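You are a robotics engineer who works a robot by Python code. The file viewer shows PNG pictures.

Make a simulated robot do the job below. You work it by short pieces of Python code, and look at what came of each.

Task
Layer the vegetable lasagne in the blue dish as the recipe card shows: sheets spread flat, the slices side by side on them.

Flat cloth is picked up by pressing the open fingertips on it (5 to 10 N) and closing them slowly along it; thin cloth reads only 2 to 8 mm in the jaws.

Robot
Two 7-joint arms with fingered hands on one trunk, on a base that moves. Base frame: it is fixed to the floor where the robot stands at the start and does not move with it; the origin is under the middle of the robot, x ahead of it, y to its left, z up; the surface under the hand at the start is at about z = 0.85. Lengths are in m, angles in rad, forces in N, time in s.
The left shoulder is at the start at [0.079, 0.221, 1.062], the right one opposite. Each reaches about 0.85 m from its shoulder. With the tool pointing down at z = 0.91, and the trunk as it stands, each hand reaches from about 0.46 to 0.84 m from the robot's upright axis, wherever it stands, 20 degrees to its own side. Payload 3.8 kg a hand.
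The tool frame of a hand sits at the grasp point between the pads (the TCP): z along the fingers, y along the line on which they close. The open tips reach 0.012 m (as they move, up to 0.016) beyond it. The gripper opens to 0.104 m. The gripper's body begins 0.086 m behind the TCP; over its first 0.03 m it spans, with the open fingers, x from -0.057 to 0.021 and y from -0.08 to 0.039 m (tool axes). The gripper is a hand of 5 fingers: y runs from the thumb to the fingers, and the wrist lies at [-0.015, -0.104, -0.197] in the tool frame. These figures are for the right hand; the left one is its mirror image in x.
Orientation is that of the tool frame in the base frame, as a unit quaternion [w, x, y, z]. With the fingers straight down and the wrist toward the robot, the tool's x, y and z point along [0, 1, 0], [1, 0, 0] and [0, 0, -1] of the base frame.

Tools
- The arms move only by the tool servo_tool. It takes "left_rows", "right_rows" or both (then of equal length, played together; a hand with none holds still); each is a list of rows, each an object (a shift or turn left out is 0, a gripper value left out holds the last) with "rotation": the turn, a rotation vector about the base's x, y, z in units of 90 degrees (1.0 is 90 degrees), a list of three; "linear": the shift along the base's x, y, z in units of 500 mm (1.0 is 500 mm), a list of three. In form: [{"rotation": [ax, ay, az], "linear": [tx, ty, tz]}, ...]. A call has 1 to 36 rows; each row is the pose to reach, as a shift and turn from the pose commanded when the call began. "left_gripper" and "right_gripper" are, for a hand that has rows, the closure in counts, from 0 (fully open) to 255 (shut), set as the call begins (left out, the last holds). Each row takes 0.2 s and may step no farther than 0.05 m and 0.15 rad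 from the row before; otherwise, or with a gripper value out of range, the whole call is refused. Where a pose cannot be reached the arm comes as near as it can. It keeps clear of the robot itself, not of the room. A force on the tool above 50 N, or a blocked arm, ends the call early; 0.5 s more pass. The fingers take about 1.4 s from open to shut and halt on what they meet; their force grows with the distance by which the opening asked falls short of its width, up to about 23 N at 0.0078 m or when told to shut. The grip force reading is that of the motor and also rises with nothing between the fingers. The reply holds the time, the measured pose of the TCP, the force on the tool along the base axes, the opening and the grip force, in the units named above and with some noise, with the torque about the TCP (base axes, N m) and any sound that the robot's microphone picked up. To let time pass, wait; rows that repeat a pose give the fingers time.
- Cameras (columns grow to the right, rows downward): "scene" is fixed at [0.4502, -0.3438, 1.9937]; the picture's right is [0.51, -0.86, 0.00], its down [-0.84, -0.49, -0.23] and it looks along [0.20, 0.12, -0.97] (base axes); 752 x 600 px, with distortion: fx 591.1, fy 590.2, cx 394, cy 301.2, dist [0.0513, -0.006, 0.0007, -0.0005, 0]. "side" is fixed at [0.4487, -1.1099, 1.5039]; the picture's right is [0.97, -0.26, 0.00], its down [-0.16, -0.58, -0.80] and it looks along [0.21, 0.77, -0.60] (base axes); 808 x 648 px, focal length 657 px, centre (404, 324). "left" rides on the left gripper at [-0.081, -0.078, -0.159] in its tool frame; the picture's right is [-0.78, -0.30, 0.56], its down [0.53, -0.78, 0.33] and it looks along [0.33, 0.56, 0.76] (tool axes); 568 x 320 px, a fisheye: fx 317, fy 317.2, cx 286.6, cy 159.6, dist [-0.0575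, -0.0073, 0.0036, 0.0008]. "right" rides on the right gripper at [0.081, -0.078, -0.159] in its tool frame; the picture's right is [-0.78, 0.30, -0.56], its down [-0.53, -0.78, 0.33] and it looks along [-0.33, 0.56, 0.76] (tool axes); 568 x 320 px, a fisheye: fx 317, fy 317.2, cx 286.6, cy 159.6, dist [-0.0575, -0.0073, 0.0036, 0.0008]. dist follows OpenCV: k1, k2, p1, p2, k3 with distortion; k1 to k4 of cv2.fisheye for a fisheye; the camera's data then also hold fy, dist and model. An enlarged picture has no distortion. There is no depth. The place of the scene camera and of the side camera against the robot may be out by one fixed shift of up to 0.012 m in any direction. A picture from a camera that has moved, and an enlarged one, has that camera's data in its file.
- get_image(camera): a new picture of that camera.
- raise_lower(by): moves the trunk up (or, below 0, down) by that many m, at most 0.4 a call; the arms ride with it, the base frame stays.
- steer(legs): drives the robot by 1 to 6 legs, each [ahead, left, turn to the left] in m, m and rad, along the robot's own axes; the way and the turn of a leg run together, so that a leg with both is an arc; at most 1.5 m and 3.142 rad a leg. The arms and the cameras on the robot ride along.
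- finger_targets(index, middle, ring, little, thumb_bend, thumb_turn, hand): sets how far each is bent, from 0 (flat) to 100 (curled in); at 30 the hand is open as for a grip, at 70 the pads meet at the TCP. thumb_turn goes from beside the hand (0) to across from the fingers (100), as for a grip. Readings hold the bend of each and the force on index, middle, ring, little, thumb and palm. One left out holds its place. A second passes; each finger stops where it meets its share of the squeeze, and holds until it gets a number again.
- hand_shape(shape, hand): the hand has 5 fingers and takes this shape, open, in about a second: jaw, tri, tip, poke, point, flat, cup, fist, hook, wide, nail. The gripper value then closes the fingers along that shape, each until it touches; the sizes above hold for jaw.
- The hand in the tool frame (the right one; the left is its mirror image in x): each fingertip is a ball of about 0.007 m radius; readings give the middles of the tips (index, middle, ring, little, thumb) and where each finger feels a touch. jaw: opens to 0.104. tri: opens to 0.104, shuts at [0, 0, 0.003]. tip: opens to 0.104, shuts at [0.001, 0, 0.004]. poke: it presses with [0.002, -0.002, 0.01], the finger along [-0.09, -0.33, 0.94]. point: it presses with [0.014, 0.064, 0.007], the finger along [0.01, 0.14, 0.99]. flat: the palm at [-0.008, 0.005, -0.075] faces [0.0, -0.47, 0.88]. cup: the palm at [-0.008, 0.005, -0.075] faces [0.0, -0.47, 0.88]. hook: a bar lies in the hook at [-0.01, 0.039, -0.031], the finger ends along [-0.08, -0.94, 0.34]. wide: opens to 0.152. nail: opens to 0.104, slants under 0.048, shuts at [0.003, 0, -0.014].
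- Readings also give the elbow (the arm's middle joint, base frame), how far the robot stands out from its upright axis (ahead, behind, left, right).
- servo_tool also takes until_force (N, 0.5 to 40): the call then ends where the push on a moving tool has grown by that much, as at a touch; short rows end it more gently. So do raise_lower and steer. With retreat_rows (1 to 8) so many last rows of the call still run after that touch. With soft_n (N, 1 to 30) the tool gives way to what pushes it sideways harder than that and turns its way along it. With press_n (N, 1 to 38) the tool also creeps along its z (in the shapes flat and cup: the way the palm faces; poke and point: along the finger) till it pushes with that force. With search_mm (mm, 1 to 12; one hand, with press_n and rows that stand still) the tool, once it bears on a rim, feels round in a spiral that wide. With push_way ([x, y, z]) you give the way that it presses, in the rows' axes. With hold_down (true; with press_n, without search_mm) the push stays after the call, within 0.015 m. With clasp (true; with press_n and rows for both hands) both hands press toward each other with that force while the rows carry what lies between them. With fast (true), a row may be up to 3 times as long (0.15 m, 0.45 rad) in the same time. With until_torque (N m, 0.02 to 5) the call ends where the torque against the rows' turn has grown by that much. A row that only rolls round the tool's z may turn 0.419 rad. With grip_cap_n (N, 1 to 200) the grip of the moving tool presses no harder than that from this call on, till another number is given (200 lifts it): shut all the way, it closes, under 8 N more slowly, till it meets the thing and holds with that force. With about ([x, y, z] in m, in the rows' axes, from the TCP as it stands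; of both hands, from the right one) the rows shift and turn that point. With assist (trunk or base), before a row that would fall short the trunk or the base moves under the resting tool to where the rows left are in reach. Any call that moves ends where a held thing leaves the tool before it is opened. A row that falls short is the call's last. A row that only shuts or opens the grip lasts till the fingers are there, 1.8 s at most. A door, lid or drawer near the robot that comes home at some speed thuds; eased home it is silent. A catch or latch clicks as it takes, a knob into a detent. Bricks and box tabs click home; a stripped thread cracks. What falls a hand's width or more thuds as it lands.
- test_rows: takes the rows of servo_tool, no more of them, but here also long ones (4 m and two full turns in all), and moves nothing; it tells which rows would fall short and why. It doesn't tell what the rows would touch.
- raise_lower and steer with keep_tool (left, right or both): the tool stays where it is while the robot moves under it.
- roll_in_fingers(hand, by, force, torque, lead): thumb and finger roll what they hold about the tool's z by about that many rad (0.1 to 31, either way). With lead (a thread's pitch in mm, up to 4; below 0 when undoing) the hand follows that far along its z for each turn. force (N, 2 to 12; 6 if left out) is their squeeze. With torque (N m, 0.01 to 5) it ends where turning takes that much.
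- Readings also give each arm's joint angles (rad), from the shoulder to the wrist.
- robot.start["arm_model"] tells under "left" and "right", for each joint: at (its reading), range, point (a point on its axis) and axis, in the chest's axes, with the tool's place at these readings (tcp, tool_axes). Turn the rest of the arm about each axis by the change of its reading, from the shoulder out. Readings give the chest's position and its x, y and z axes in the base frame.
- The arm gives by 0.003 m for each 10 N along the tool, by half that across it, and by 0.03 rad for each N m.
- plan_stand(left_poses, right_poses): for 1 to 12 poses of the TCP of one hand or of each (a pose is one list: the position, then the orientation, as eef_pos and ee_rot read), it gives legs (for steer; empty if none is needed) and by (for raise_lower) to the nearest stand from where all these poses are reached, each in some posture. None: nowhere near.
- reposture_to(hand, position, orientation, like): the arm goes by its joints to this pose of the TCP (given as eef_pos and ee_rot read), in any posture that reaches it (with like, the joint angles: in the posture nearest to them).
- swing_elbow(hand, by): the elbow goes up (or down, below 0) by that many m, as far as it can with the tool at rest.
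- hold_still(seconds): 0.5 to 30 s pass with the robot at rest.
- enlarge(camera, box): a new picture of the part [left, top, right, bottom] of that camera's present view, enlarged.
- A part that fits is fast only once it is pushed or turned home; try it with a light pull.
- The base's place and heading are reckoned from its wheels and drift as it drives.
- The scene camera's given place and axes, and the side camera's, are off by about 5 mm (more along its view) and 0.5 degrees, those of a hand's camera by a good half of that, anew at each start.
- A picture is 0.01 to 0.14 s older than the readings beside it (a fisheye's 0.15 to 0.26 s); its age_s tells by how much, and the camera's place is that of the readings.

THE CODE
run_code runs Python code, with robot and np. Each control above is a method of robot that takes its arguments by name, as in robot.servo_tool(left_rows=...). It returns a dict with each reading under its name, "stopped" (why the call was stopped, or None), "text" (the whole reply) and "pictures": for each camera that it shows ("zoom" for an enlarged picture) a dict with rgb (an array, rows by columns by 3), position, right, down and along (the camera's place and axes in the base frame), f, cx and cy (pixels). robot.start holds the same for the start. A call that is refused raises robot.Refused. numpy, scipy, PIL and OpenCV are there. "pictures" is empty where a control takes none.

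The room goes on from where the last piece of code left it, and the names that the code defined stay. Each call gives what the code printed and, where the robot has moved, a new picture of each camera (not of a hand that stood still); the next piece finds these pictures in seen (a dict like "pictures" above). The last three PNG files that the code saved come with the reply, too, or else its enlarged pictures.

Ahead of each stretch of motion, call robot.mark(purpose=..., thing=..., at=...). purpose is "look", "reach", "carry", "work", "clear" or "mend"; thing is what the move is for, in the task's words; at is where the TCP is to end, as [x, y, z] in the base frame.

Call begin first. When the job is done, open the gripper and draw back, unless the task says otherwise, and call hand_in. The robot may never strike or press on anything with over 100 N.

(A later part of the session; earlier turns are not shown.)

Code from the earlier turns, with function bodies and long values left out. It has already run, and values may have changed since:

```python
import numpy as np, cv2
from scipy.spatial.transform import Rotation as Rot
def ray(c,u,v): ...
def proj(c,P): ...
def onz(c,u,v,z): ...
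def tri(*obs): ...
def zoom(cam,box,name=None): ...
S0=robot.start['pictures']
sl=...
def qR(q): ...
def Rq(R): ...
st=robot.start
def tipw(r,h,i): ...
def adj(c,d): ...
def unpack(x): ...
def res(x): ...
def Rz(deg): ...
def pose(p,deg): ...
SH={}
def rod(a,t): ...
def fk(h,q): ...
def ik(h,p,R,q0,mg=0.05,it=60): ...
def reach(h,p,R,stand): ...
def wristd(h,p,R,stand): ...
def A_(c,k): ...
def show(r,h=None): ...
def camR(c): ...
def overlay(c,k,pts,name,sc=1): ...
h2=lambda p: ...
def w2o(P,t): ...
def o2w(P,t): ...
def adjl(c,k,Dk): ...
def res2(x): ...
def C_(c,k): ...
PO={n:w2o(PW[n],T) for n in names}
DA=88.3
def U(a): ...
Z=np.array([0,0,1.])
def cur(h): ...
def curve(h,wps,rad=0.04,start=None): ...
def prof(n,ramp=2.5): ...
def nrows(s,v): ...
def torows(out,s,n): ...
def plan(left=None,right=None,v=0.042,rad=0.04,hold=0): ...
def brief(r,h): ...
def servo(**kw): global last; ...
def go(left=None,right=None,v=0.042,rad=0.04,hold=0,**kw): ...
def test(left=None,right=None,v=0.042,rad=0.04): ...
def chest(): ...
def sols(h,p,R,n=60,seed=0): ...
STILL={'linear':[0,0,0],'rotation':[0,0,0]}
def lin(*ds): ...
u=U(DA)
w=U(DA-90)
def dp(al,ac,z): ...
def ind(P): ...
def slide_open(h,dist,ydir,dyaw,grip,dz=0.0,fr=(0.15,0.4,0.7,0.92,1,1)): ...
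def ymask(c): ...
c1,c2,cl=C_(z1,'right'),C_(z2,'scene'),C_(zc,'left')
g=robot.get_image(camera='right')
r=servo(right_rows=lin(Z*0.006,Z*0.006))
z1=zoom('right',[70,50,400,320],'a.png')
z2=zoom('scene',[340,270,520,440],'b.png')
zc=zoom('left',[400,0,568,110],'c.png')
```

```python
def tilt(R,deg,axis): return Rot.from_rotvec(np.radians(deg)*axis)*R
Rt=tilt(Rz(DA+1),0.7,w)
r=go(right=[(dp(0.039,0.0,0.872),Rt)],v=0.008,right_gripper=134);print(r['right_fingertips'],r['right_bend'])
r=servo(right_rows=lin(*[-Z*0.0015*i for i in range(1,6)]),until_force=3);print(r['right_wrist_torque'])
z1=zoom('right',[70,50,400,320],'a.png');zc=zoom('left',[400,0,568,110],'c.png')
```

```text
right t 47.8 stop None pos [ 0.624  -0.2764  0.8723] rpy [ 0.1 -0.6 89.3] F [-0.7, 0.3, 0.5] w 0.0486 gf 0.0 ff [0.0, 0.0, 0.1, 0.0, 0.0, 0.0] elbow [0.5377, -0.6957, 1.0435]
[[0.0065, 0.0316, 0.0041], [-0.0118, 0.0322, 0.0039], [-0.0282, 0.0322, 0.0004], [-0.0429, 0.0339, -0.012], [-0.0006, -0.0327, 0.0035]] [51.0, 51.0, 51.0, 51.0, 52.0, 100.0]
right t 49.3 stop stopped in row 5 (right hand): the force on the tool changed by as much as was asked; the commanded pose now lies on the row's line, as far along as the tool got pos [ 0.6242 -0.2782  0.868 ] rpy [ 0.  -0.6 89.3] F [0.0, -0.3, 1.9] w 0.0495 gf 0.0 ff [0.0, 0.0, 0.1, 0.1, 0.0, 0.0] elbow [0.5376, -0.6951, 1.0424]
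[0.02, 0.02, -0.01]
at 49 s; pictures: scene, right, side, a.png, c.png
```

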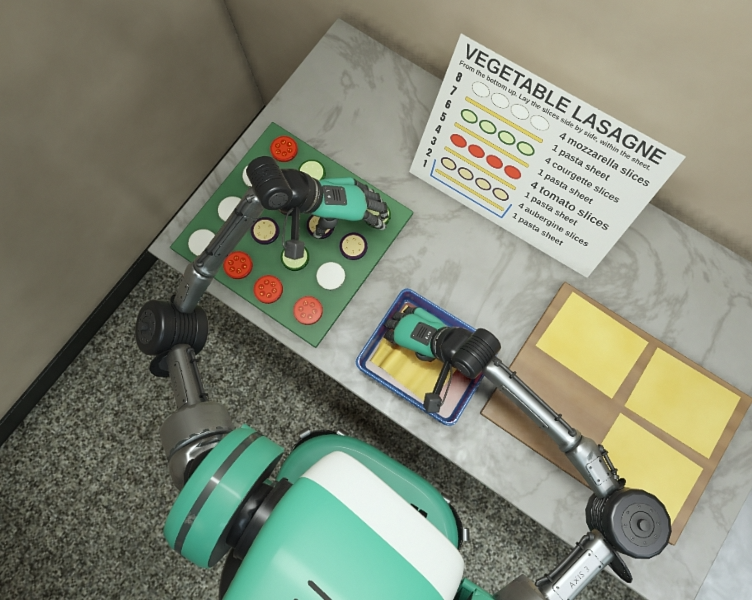

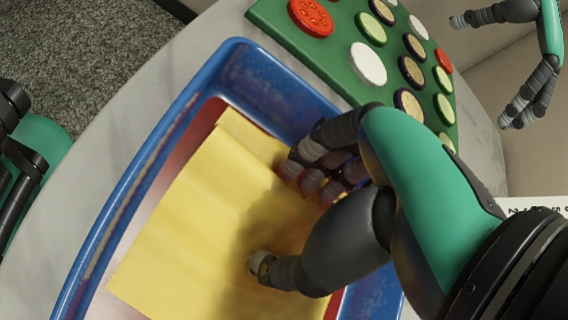

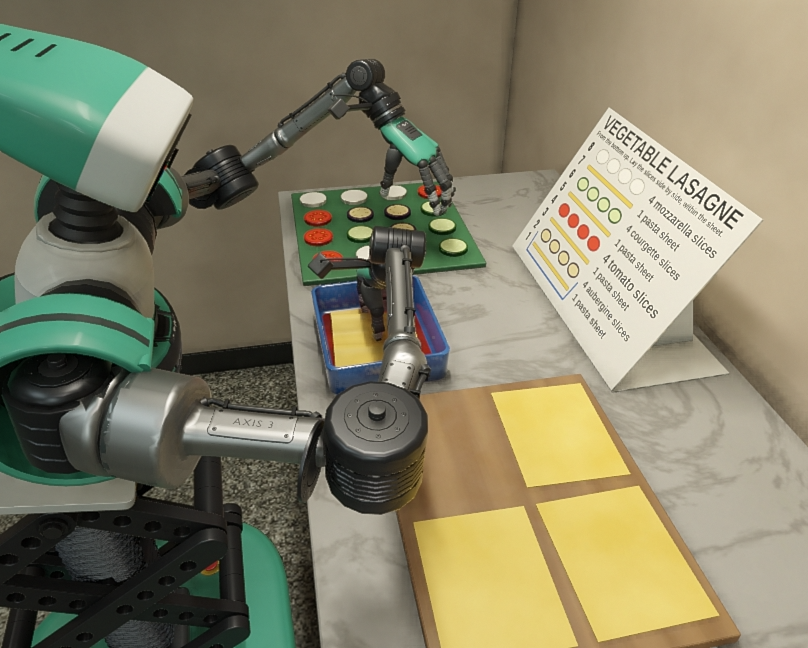

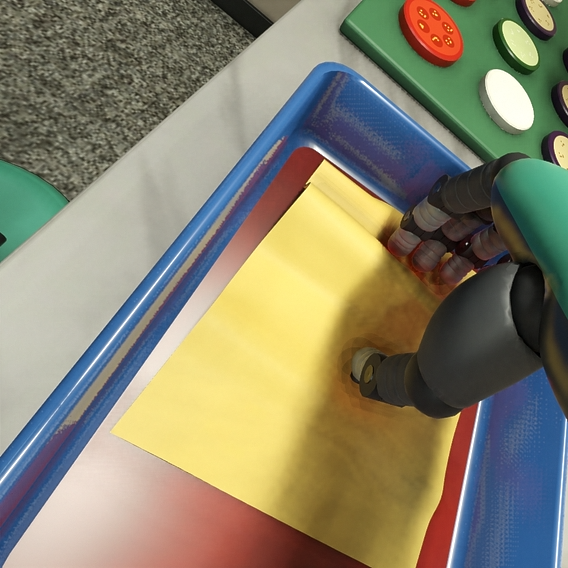

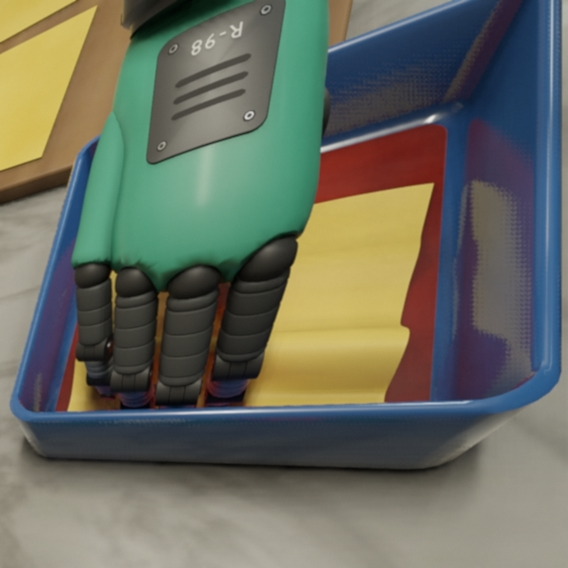

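```python
rows=[{'linear':[float(x) for x in (-u*0.033*f+w*0.003*f-Z*0.0005)/0.5],'rotation':[float(x) for x in w*0.8/90]} for f in (0,0.08,0.25,0.45,0.65,0.85,0.97,1)]
r=servo(right_rows=rows);print(r['right_fingertips'],r['right_wrist_torque'])
z1=zoom('right',[70,50,400,320],'a.png');z2=zoom('scene',[340,270,520,440],'b.png');zc=zoom('left',[400,0,568,110],'c.png')
```

```text
right t 51.3 stop None pos [ 0.6278 -0.3111  0.8688] rpy [-0.1 -1.3 89.3] F [0.7, 0.5, 2.2] w 0.051 gf 0.0 ff [0.0, 0.0, 0.1, 0.0, 0.1, 0.0] elbow [0.5235, -0.7249, 1.0366]
[[0.0065, 0.0316, 0.0041], [-0.0118, 0.0322, 0.0039], [-0.0282, 0.0322, 0.0004], [-0.0429, 0.0339, -0.012], [-0.0001, -0.0353, 0.0024]] [-0.04, -0.01, 0.04]
at 51 s; pictures: scene, right, side, a.png, b.png, c.png
```

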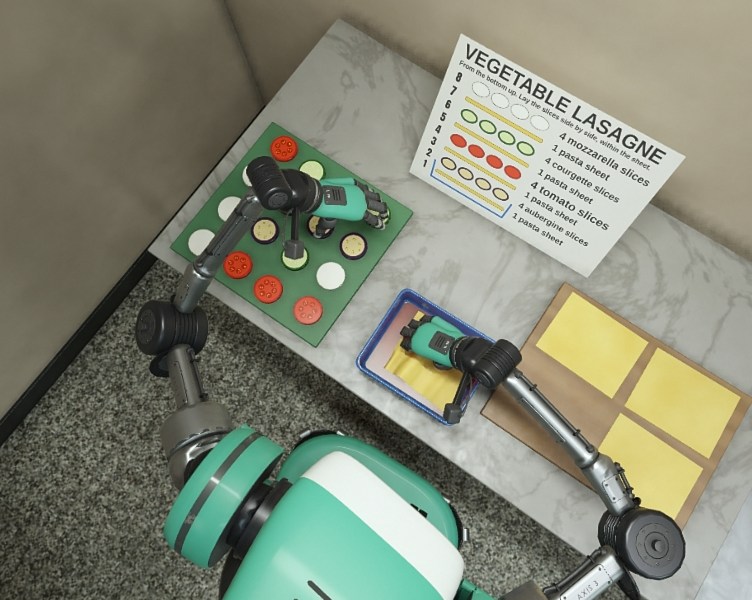

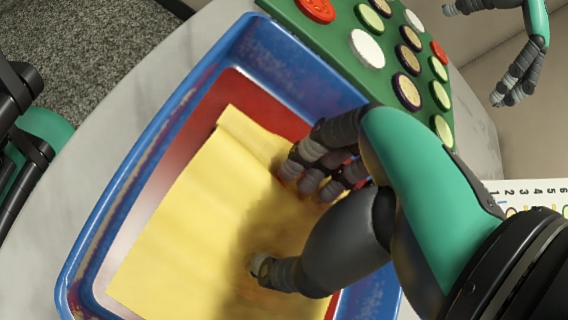

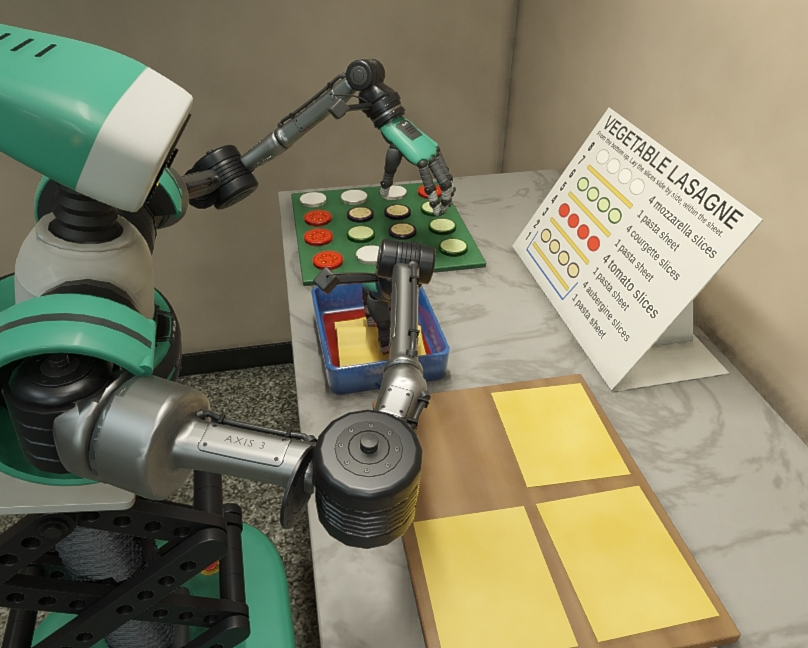

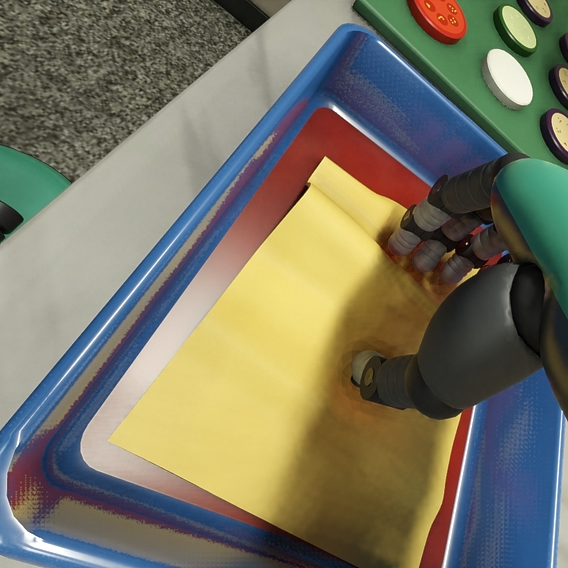

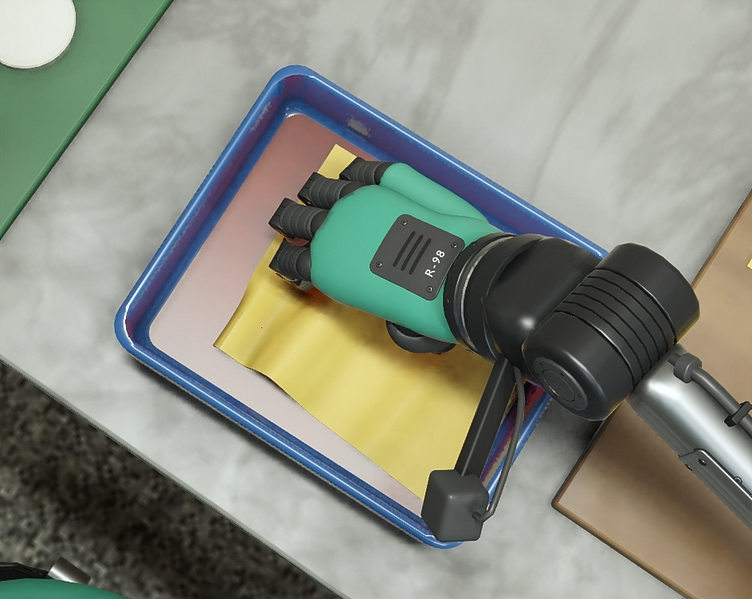

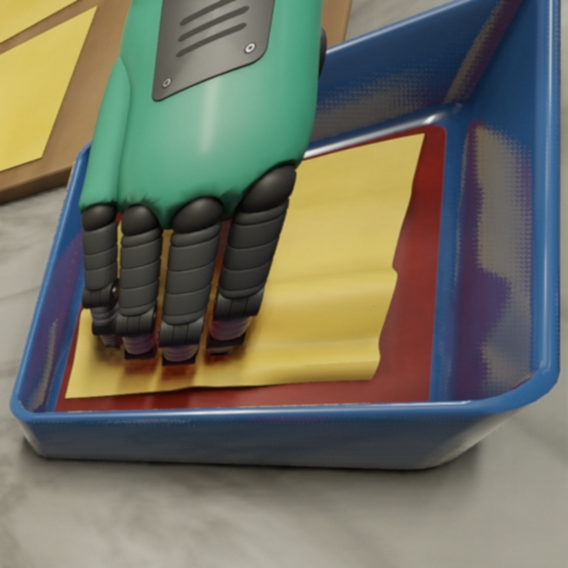

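```python
rows=[{'linear':[0,0,-0.0006/0.5],'rotation':[float(x) for x in -w*0.9/90]}]
r=servo(right_rows=rows);print(r['right_wrist_torque'])
r=robot.finger_targets(index=31,middle=31,ring=31,hand='right');last=r;brief(r,'right');print(r['right_fingertips'],r['right_wrist_torque'],r['right_bend'])
z1=zoom('right',[70,50,400,320],'a.png');z2=zoom('scene',[340,270,520,440],'b.png');zc=zoom('left',[400,0,568,110],'c.png')
```

```text
right t 52.1 stop None pos [ 0.6278 -0.3108  0.8689] rpy [ 0.2 -0.5 89.4] F [1.2, -0.9, 3.2] w 0.0512 gf 0.1 ff [0.0, 0.0, 0.0, 0.0, 0.0, 0.0] elbow [0.5247, -0.7223, 1.0384]
[-0.13, 0.01, 0.01]
right t 53.5 stop None pos [ 0.6276 -0.311   0.8691] rpy [ 0.2 -0.5 89.4] F [0.3, -1.5, 3.9] w 0.0657 gf 0.1 ff [0.0, 0.0, 0.0, 0.0, 0.1, 0.0] elbow [0.5247, -0.7223, 1.0384]
[[0.0053, 0.0474, 0.0056], [-0.0113, 0.0575, 0.0039], [-0.0269, 0.0579, -0.0003], [-0.0429, 0.0339, -0.012], [0.0007, -0.0336, 0.0026]] [-0.08, 0.0, 0.03] [38.0, 31.0, 31.0, 51.0, 47.0, 100.0]
at 54 s; pictures: scene, right, side, a.png, b.png, c.png
```

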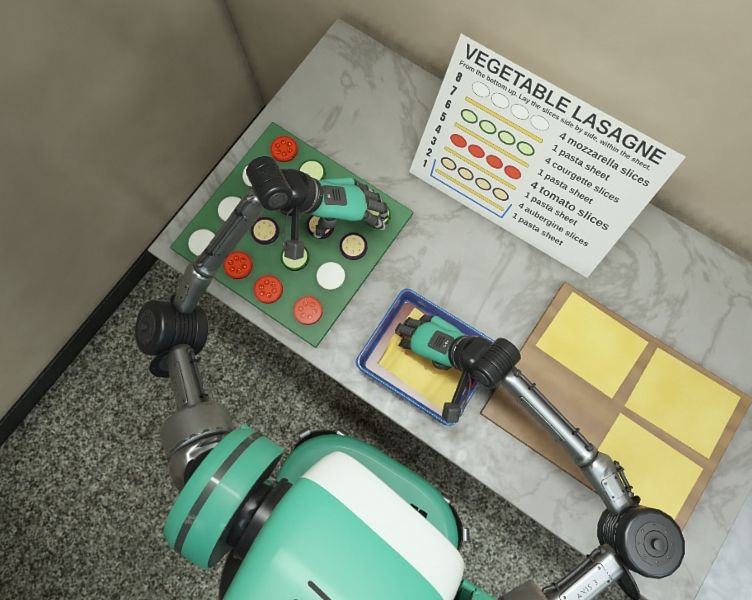

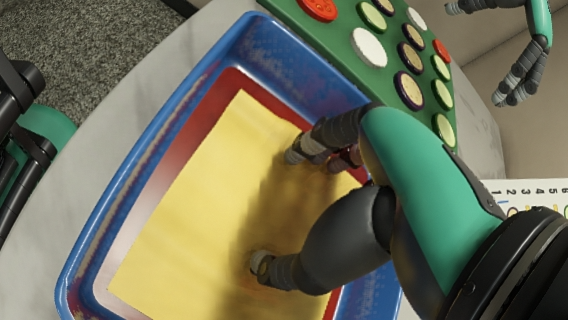

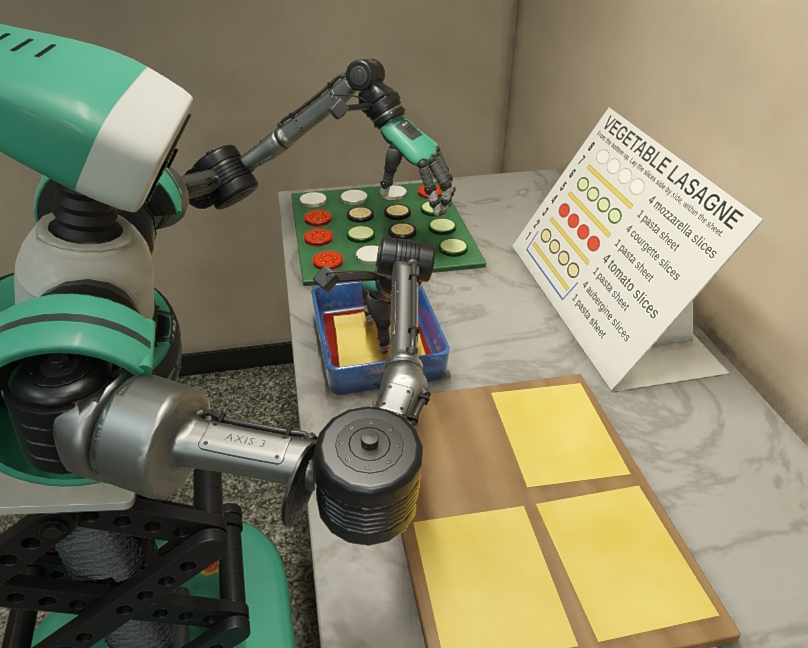

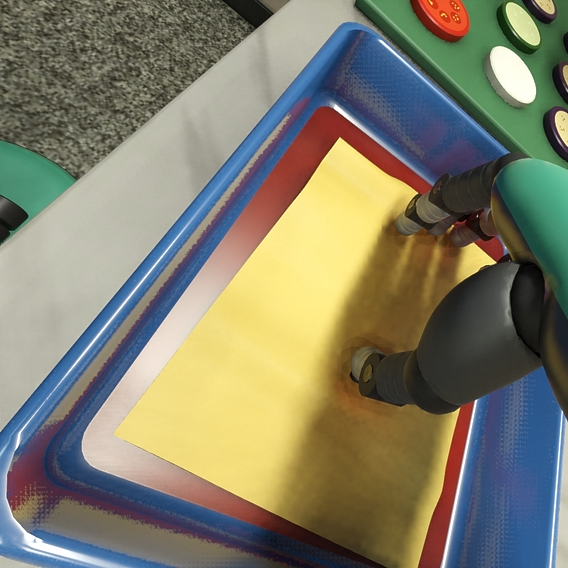

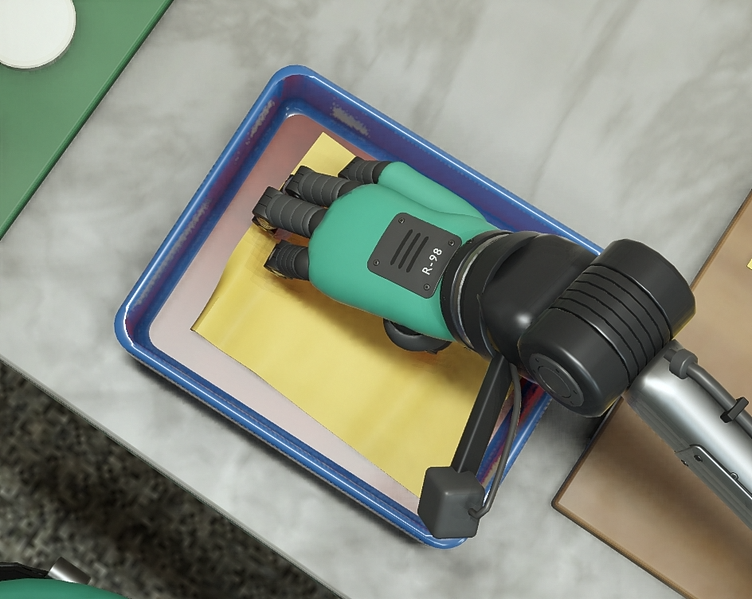

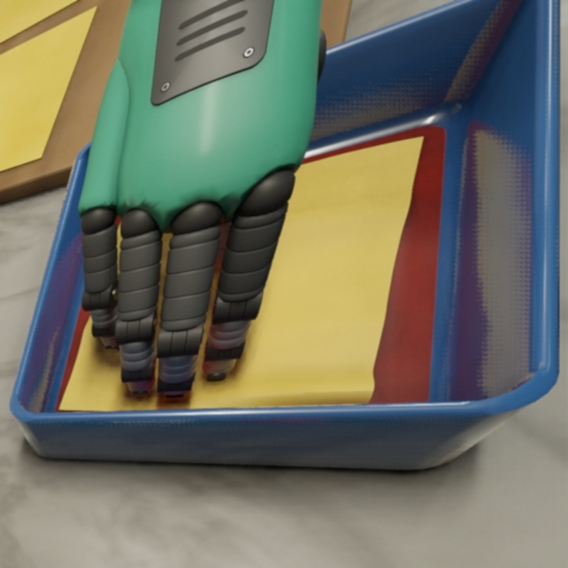

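```python
m,a,l=SH['B'];pB=m+U(a)*(l/2-0.015-0.035)
robot.mark(purpose='clear',thing='the first pasta sheet; on to wait over the second',at=[float(x) for x in pB+Z*0.07])
p,R=cur('right')
wp=[(p+Z*0.095,Rz(DA)),(pB+Z*0.085,Rz(a))]
r=go(right=wp,v=0.04,rad=0.045)
z2=zoom('scene',[340,270,520,440],'b.png');zc=zoom('left',[400,0,568,110],'c.png')
zt=zoom('left',[220,100,400,320]);overlay(zt,'left',[tipw(last,'left',i) for i in range(5)]+[PO[n] for n in sl],'a.png',2)
```

```text
right t 54.6 stop stopped in row 3 (right hand): the held thing left the tool; the commanded pose is now the measured one pos [ 0.6258 -0.3097  0.8889] rpy [ 0.2 -0.6 89. ] F [0.2, -0.4, 0.1] w 0.073 gf 0.1 ff [0.1, 0.0, 0.1, 0.0, 0.0, 0.1] elbow [0.5262, -0.724, 1.0483]
at 55 s; pictures: scene, right, side, b.png, c.png, a.png
```

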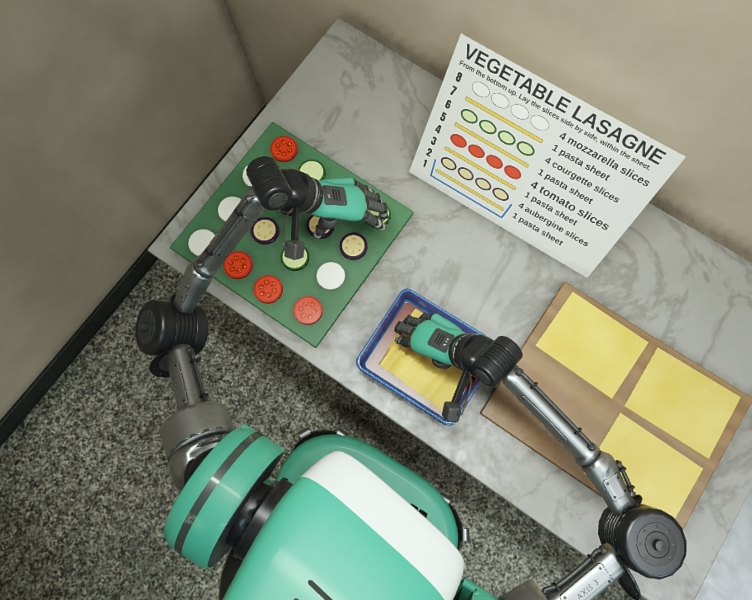

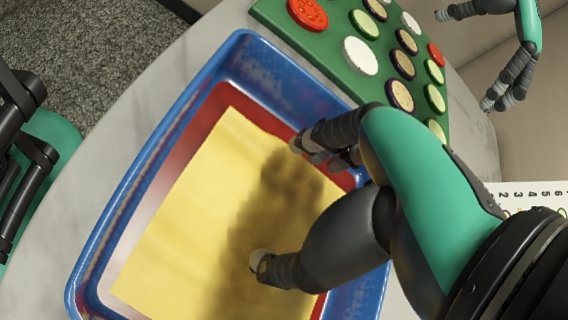

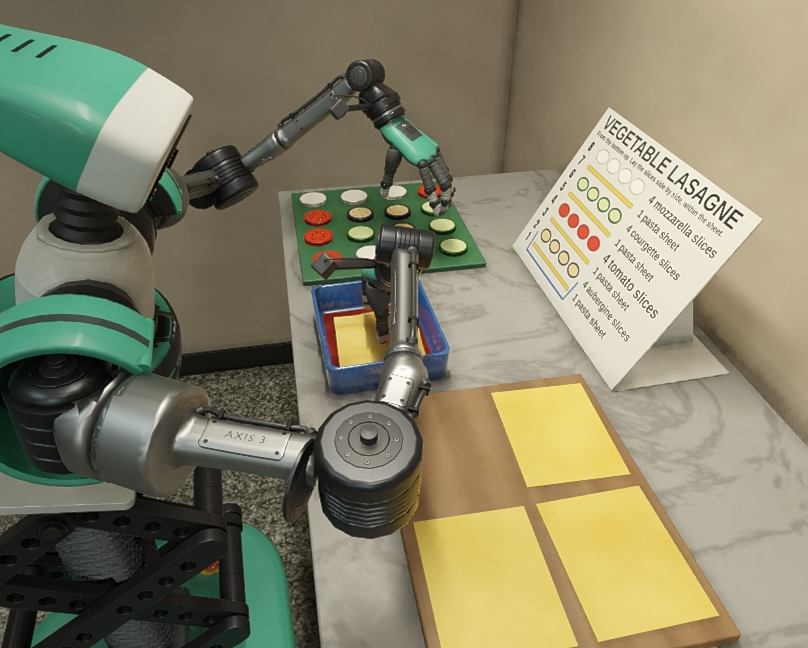

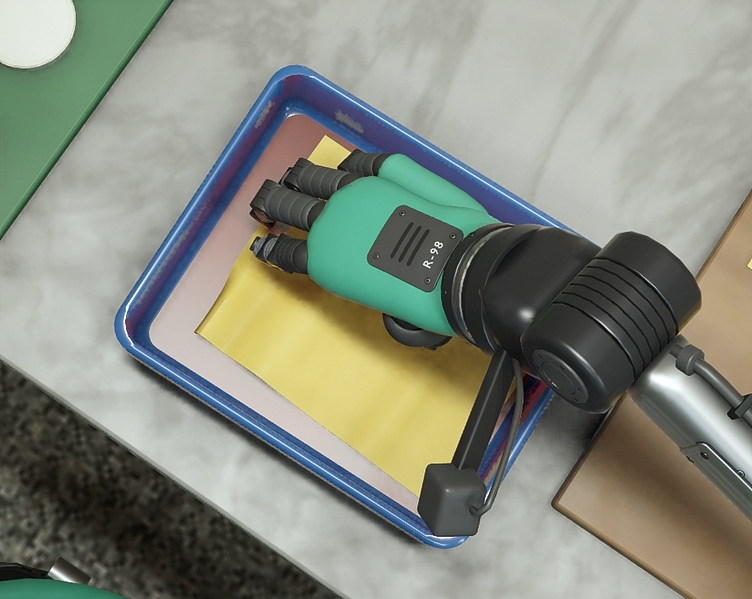

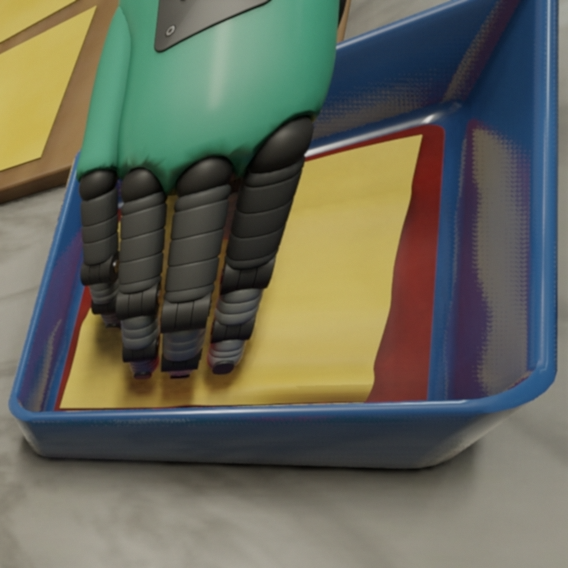

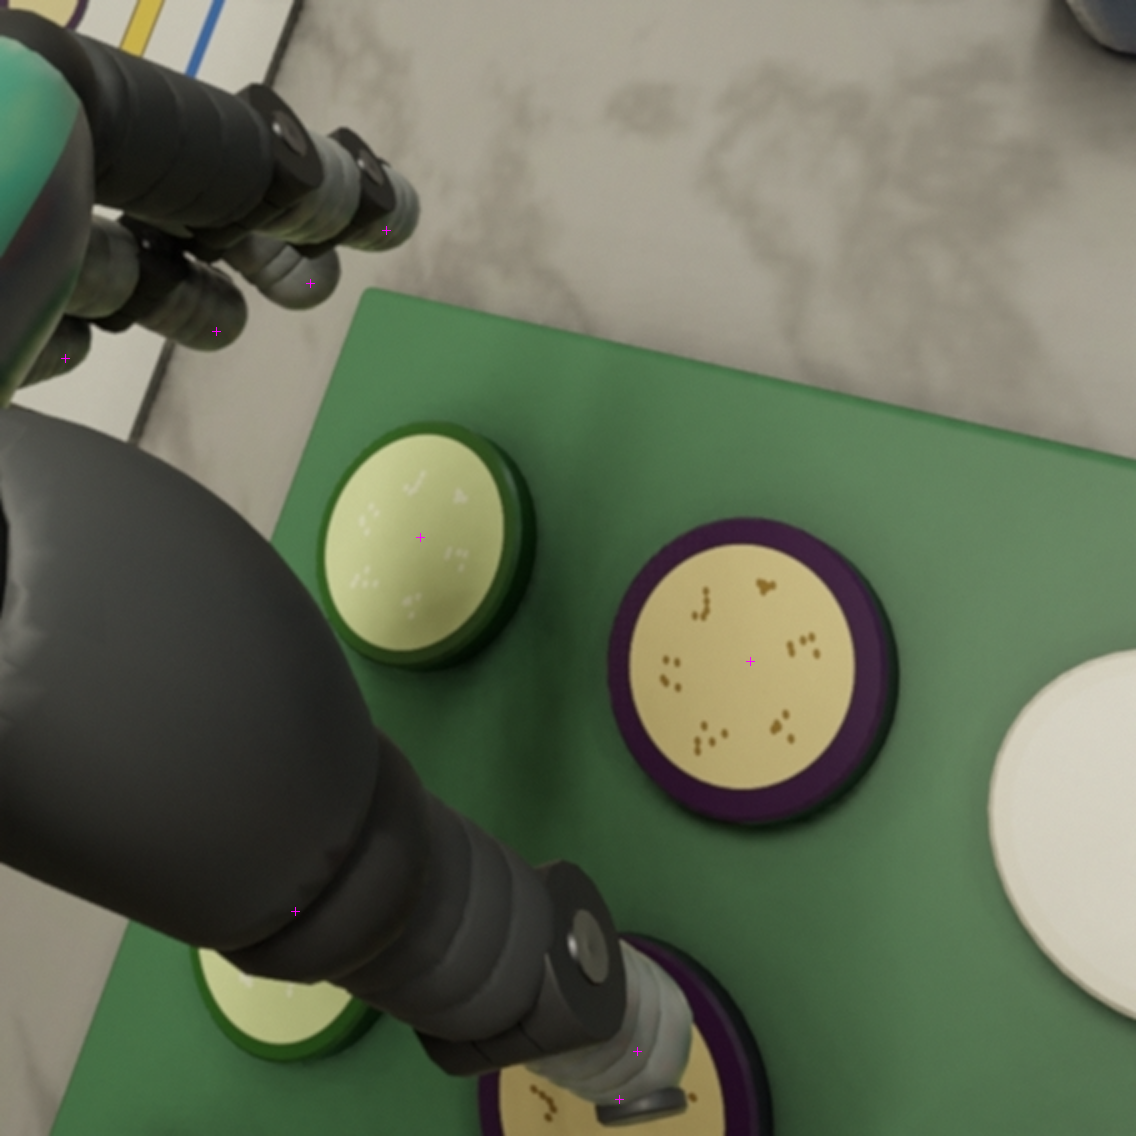

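```python
p,R=cur('right')
r=go(right=[(p+Z*0.075,Rz(DA)),(pB+Z*0.085,Rz(a))],v=0.04,rad=0.04,right_gripper=118)
z2=zoom('scene',[340,270,520,440],'b.png');zc=zoom('left',[400,0,568,110],'c.png')
# the camera in the tool frame, from one reading
def mount(r,c,h):
    p,R=np.array(r[h+'_eef_pos']),qR(r[h+'_ee_rot']);return R.inv().apply(c['position']-p),R.as_matrix().T@camR(c)
print(mount(st,S0['left'],'left'))
robot.mark(purpose='reach',thing='the first aubergine slice',at=[float(x) for x in PO['A4']])
r=robot.hand_shape(shape='tri',hand='left');last=r;brief(r,'left');print(r['left_fingertips'],r['left_bend'])
zt=zoom('left',[220,100,400,320],'a.png')
```

```text
right t 57.2 stop None pos [ 0.8086 -0.5379  0.9553] rpy [ 0.1  0.1 84.7] F [0.2, 0.9, -0.4] w 0.0557 gf 0.1 ff [0.0, 0.0, 0.0, 0.1, 0.0, 0.0] elbow [0.5156, -0.7466, 1.0655]
(array([-0.0806, -0.0779, -0.1576]), array([[-0.7756,  0.5347,  0.3355],
       [-0.2949, -0.7769,  0.5563],
       [ 0.5581,  0.3325,  0.7602]]))
left t 58.1 stop None pos [ 0.7408 -0.0793  0.9734] rpy [  0.    0.  -48.8] F [0.6, -0.4, -1.0] w 0.102 gf 0.0 ff [0.1, 0.1, 0.1, 0.1, 0.0, 0.0] elbow [0.4237, 0.0842, 0.9785]
[[-0.0084, 0.0576, 0.0031], [0.0088, 0.0597, 0.0042], [0.0243, -0.0072, -0.0526], [0.0357, -0.0087, -0.0543], [-0.0001, -0.0598, 0.0013]] [31.0, 30.0, 93.0, 92.0, 30.0, 97.0]
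at 58 s; pictures: scene, right, side, b.png, c.png, a.png
```

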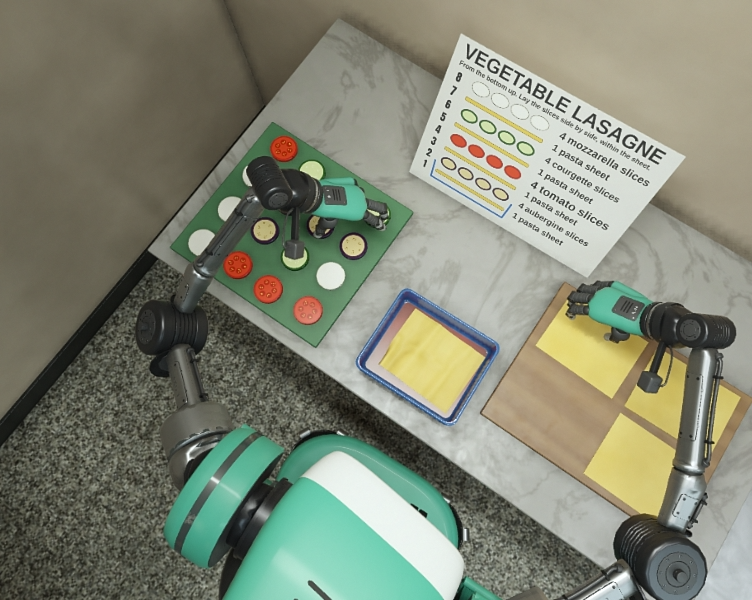

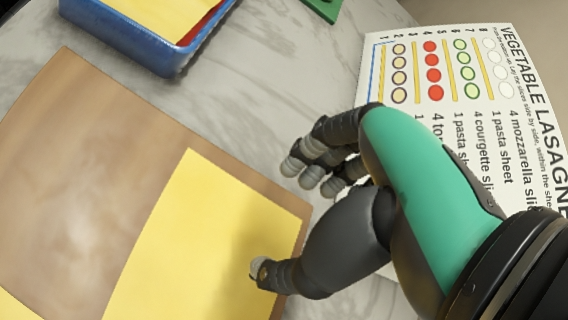

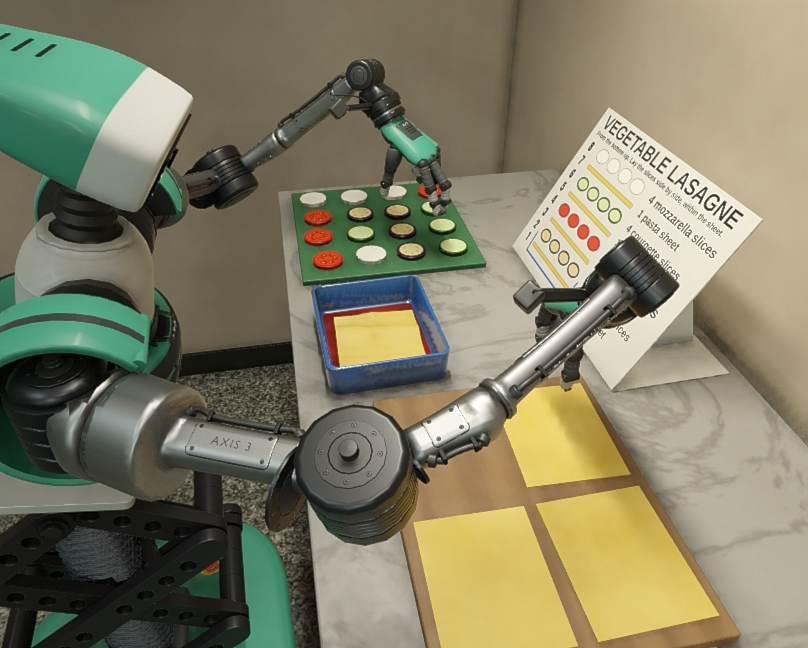

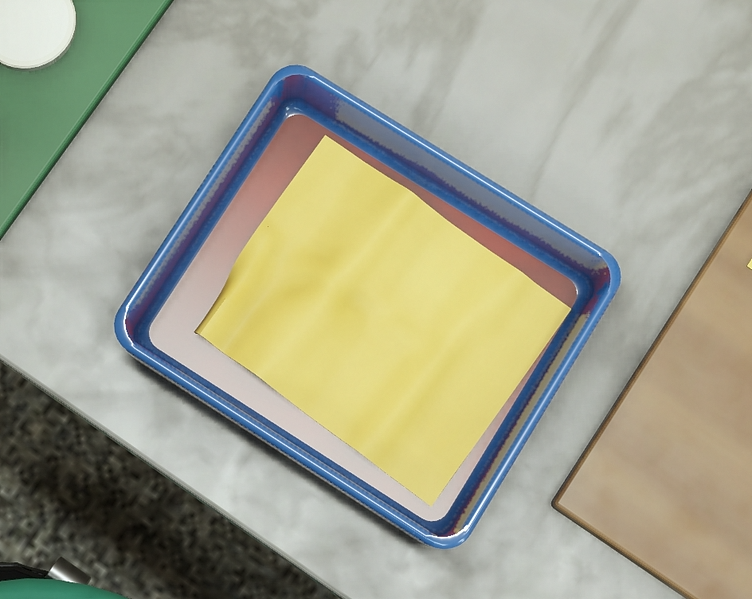

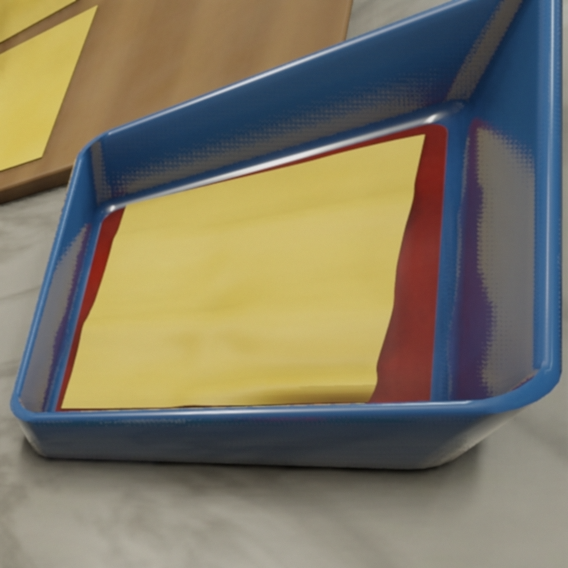

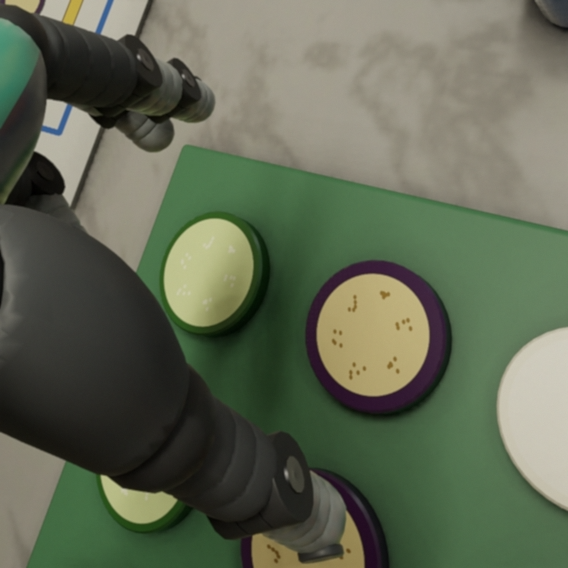

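```python
c2=C_(z2,'scene');cs1=np.array([ind(onz(c2,*p,0.860)) for p in[(324,135),(195,331),(432,507),(572,309)]]);print(cs1,cs1.mean(0))
# mean mount from several readings
ms=[]
for i in range(12):
    g=robot.get_image(camera='left');c=g['pictures']['left']
    if i==0: print(g.keys())
    ms.append((c['position'],camR(c)))
print(np.std([m[0] for m in ms],0),np.std([m[1] for m in ms],0).max())
cp,ca=chest();q=np.array(last['left_joint angles'])
def follow(h,q,poses):
    p0,Rm,_,_=fk(h,q);p0=cp+ca@p0;Ra=Rot.from_matrix(ca@Rm);out=[]
    for nm,p,R in poses:
        d=(R*Ra.inv()).as_rotvec()
        for t in np.linspace(0,1,8)[1:]:
            q,e=ik(h,ca.T@(p0+(p-p0)*t-cp),ca.T@(Rot.from_rotvec(d*t)*Ra).as_matrix(),q,mg=0.0)
        p0,Ra=p,R;print(nm,round(e,3),(cp+ca@fk(h,q)[2][3]).round(3),q.round(2))
    return q
follow('left',q,[(k,PO[k],Rz(-49)) for k in('A4','A1','M1','M3','T4')]+[('d1',dp(-0.036,0.031,0.87),Rz(-47)),('d2',dp(0.036,-0.031,0.87),Rz(-47))]);
```

```text
[[ 0.0718  0.0713  0.86  ]
 [ 0.0732 -0.0585  0.86  ]
 [-0.0837 -0.0699  0.86  ]
 [-0.0931  0.0612  0.86  ]] [-0.008  0.001  0.86 ]
dict_keys(['stopped', 'text', 'taken', 'pictures'])
[0. 0. 0.] 2.220446049250313e-16
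A4 0.0 [0.389 0.093 0.951] [ 0.91  1.01 -0.36  1.74  1.46 -1.4  -0.45]
A1 0.0 [0.391 0.101 0.974] [ 1.01  1.06 -0.31  1.26  1.57 -1.53 -0.9 ]
M1 0.0 [0.44  0.081 1.01 ] [ 1.38  0.95 -0.42  0.69  1.42 -1.65 -1.26]
M3 0.0 [0.26  0.127 0.964] [-0.04  1.17  0.76  1.48  1.72 -1.68 -1.09]
T4 0.0 [0.245 0.114 0.934] [-0.11  1.06  0.6   2.3   1.57 -1.43 -0.38]
d1 0.0 [ 0.472 -0.004  0.912] [ 1.11  0.6  -0.83  2.15  0.95 -1.49  0.36]
d2 0.0 [0.401 0.074 0.929] [ 0.91  0.93 -0.63  2.44  1.1  -1.42  0.35]
at 58 s; pictures: none, as the robot has not moved
```

```python
r=robot.swing_elbow(hand='left',by=0.13);last=r;brief(r,'left');print(r['left_joint angles'])
r=go(left=[(np.r_[PO['A4'][:2]+[0,0.001],0.893],Rz(-49))],v=0.03,left_gripper=80,hold=1);print(r['left_fingertips'],r['left_joint angles'])
def circ(c,z,rad=0.0275,n=24): return [np.array([c[0]+rad*np.cos(t),c[1]+rad*np.sin(t),z]) for t in np.linspace(0,2*np.pi,n,endpoint=False)]
zt=zoom('left',[220,110,400,310]);overlay(zt,'left',[tipw(last,'left',i) for i in (0,1,4)]+[PO['A4']]+circ(PO['A4'],0.8735),'a.png',2)
```

```text
left t 60.4 stop None pos [ 0.7401 -0.0793  0.9726] rpy [  0.    0.  -48.8] F [-0.1, 0.7, -0.5] w 0.102 gf 0.0 ff [0.0, 0.1, 0.0, 0.0, 0.1, 0.0] elbow [0.3801, 0.1164, 1.1095]
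[2.227, 1.246, -1.763, 1.674, 1.991, -1.168, -0.45]
left t 61.7 stop None pos [ 0.7406 -0.0787  0.894 ] rpy [  0.    0.  -48.8] F [0.6, -0.8, 0.1] w 0.072 gf 0.1 ff [0.1, 0.1, 0.1, 0.0, 0.0, 0.0] elbow [0.3703, 0.1214, 1.085]
[[-0.0089, 0.0429, 0.0034], [0.0091, 0.0427, 0.0046], [0.0257, -0.0086, -0.0546], [0.0358, -0.0077, -0.062], [-0.0005, -0.0432, 0.0026]] [2.086, 1.285, -1.81, 1.73, 1.941, -0.995, -0.497]
at 62 s; pictures: scene, left, side, a.png
```

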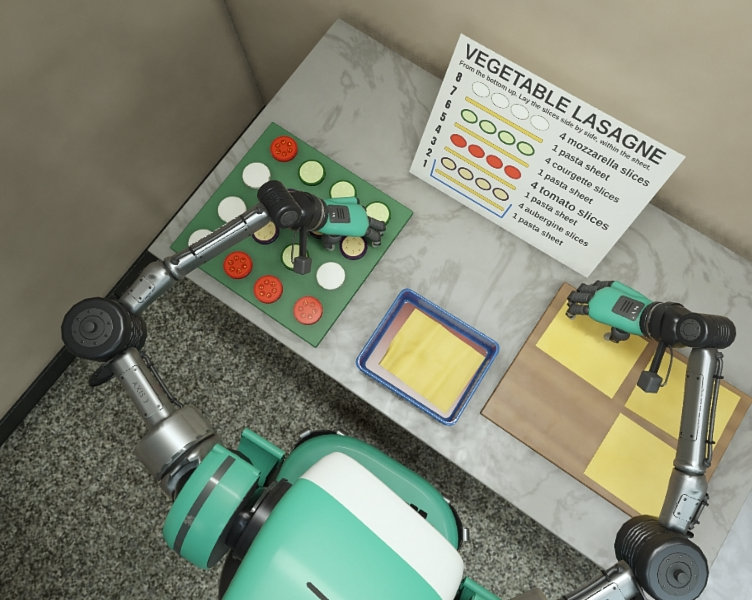

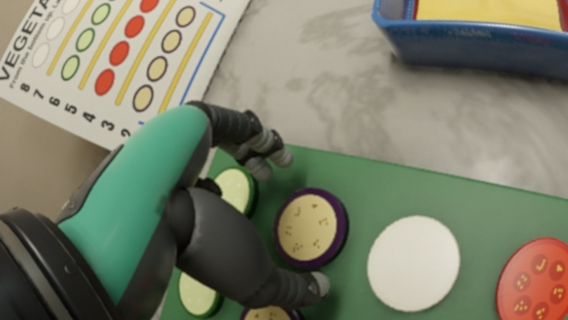

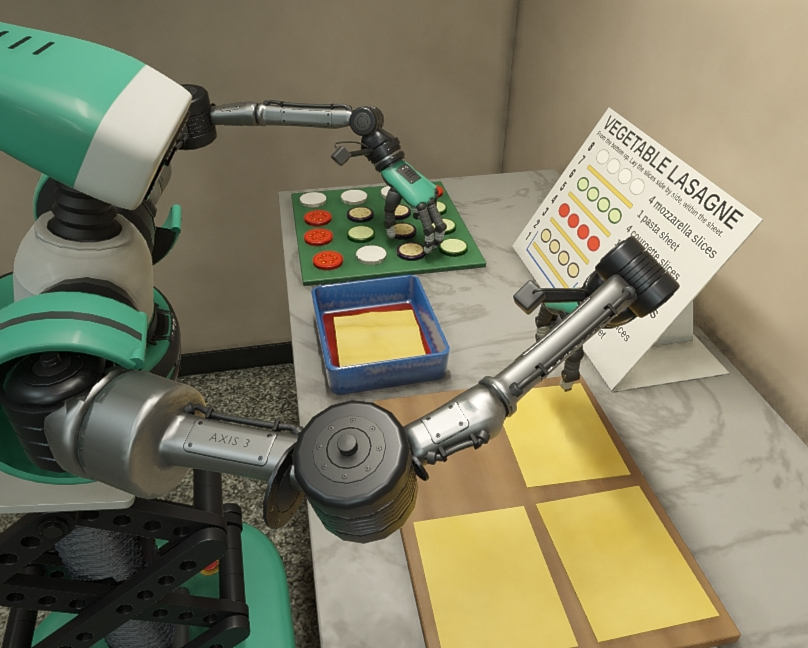

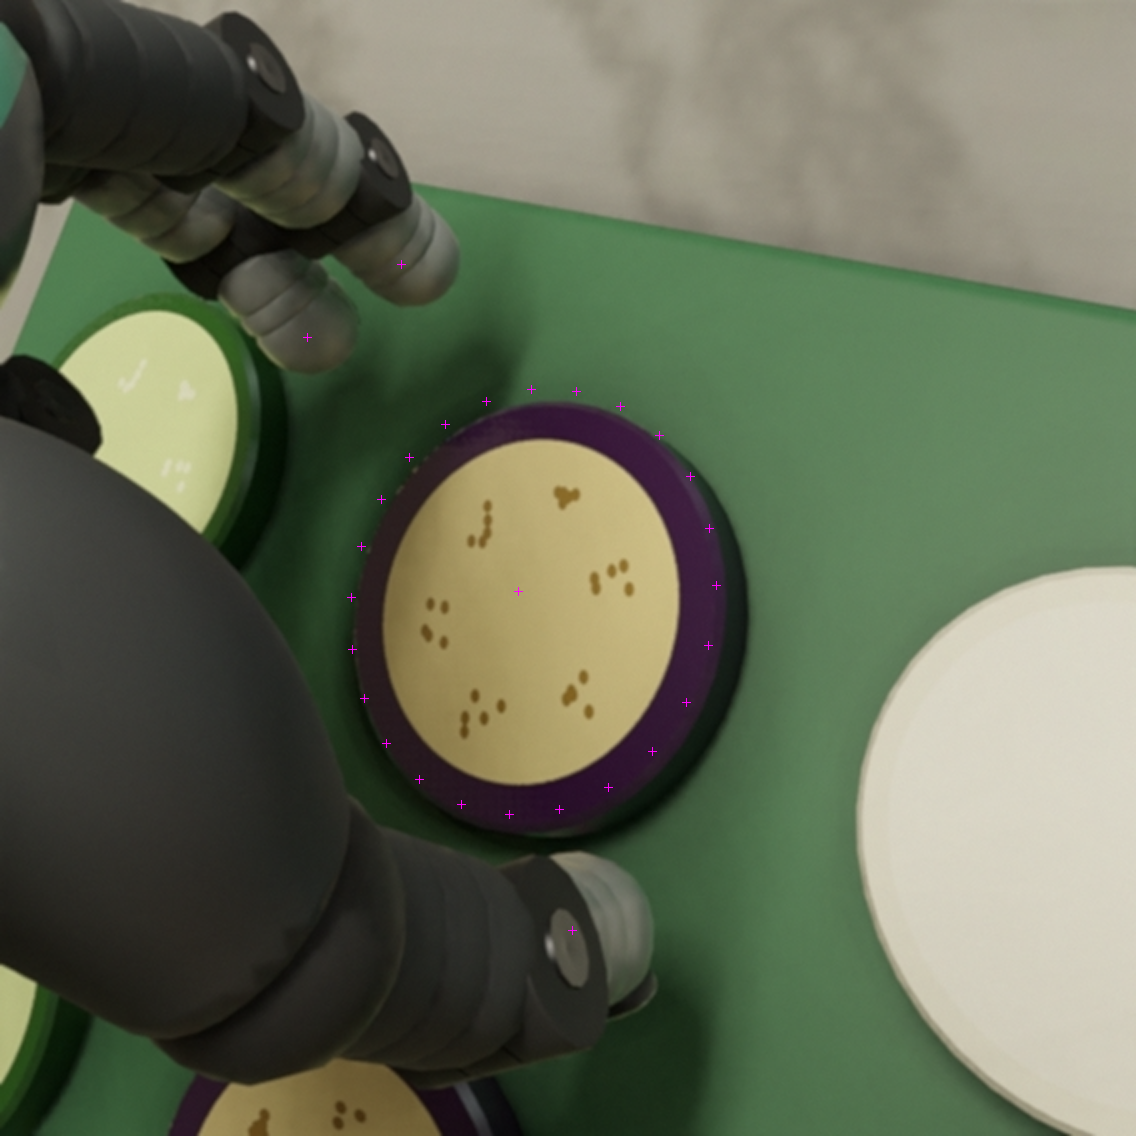

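```python
def RL(psi): return tilt(Rz(psi),0.8,U(psi-90))
OFF=np.array([0,0.003,0])
p,R=cur('left');t=PO['A4']+OFF;d=np.r_[(t-p)[:2],0];rv=(RL(-49)*R.inv()).as_rotvec()/(np.pi/2)
rows=[{'linear':[float(x) for x in (d-Z*dz)/0.5],'rotation':[float(x) for x in rv]} for dz in (0.005,0.010,0.014,0.017,0.019,0.021,0.023,0.025)]
r=servo(left_rows=rows,until_force=2);print(r['left_wrist_torque'])
```

```text
left t 63.7 stop stopped in row 7 (left hand): the force on the tool changed by as much as was asked; the commanded pose now lies on the row's line, as far along as the tool got pos [ 0.7391 -0.0769  0.8738] rpy [ -0.1  -0.6 -49. ] F [0.4, -0.3, 0.9] w 0.072 gf 0.0 ff [0.0, 0.1, 0.0, 0.0, 1.0, 0.0] elbow [0.3691, 0.1256, 1.0821]
[-0.01, 0.04, -0.03]
at 64 s; pictures: scene, left, side
```

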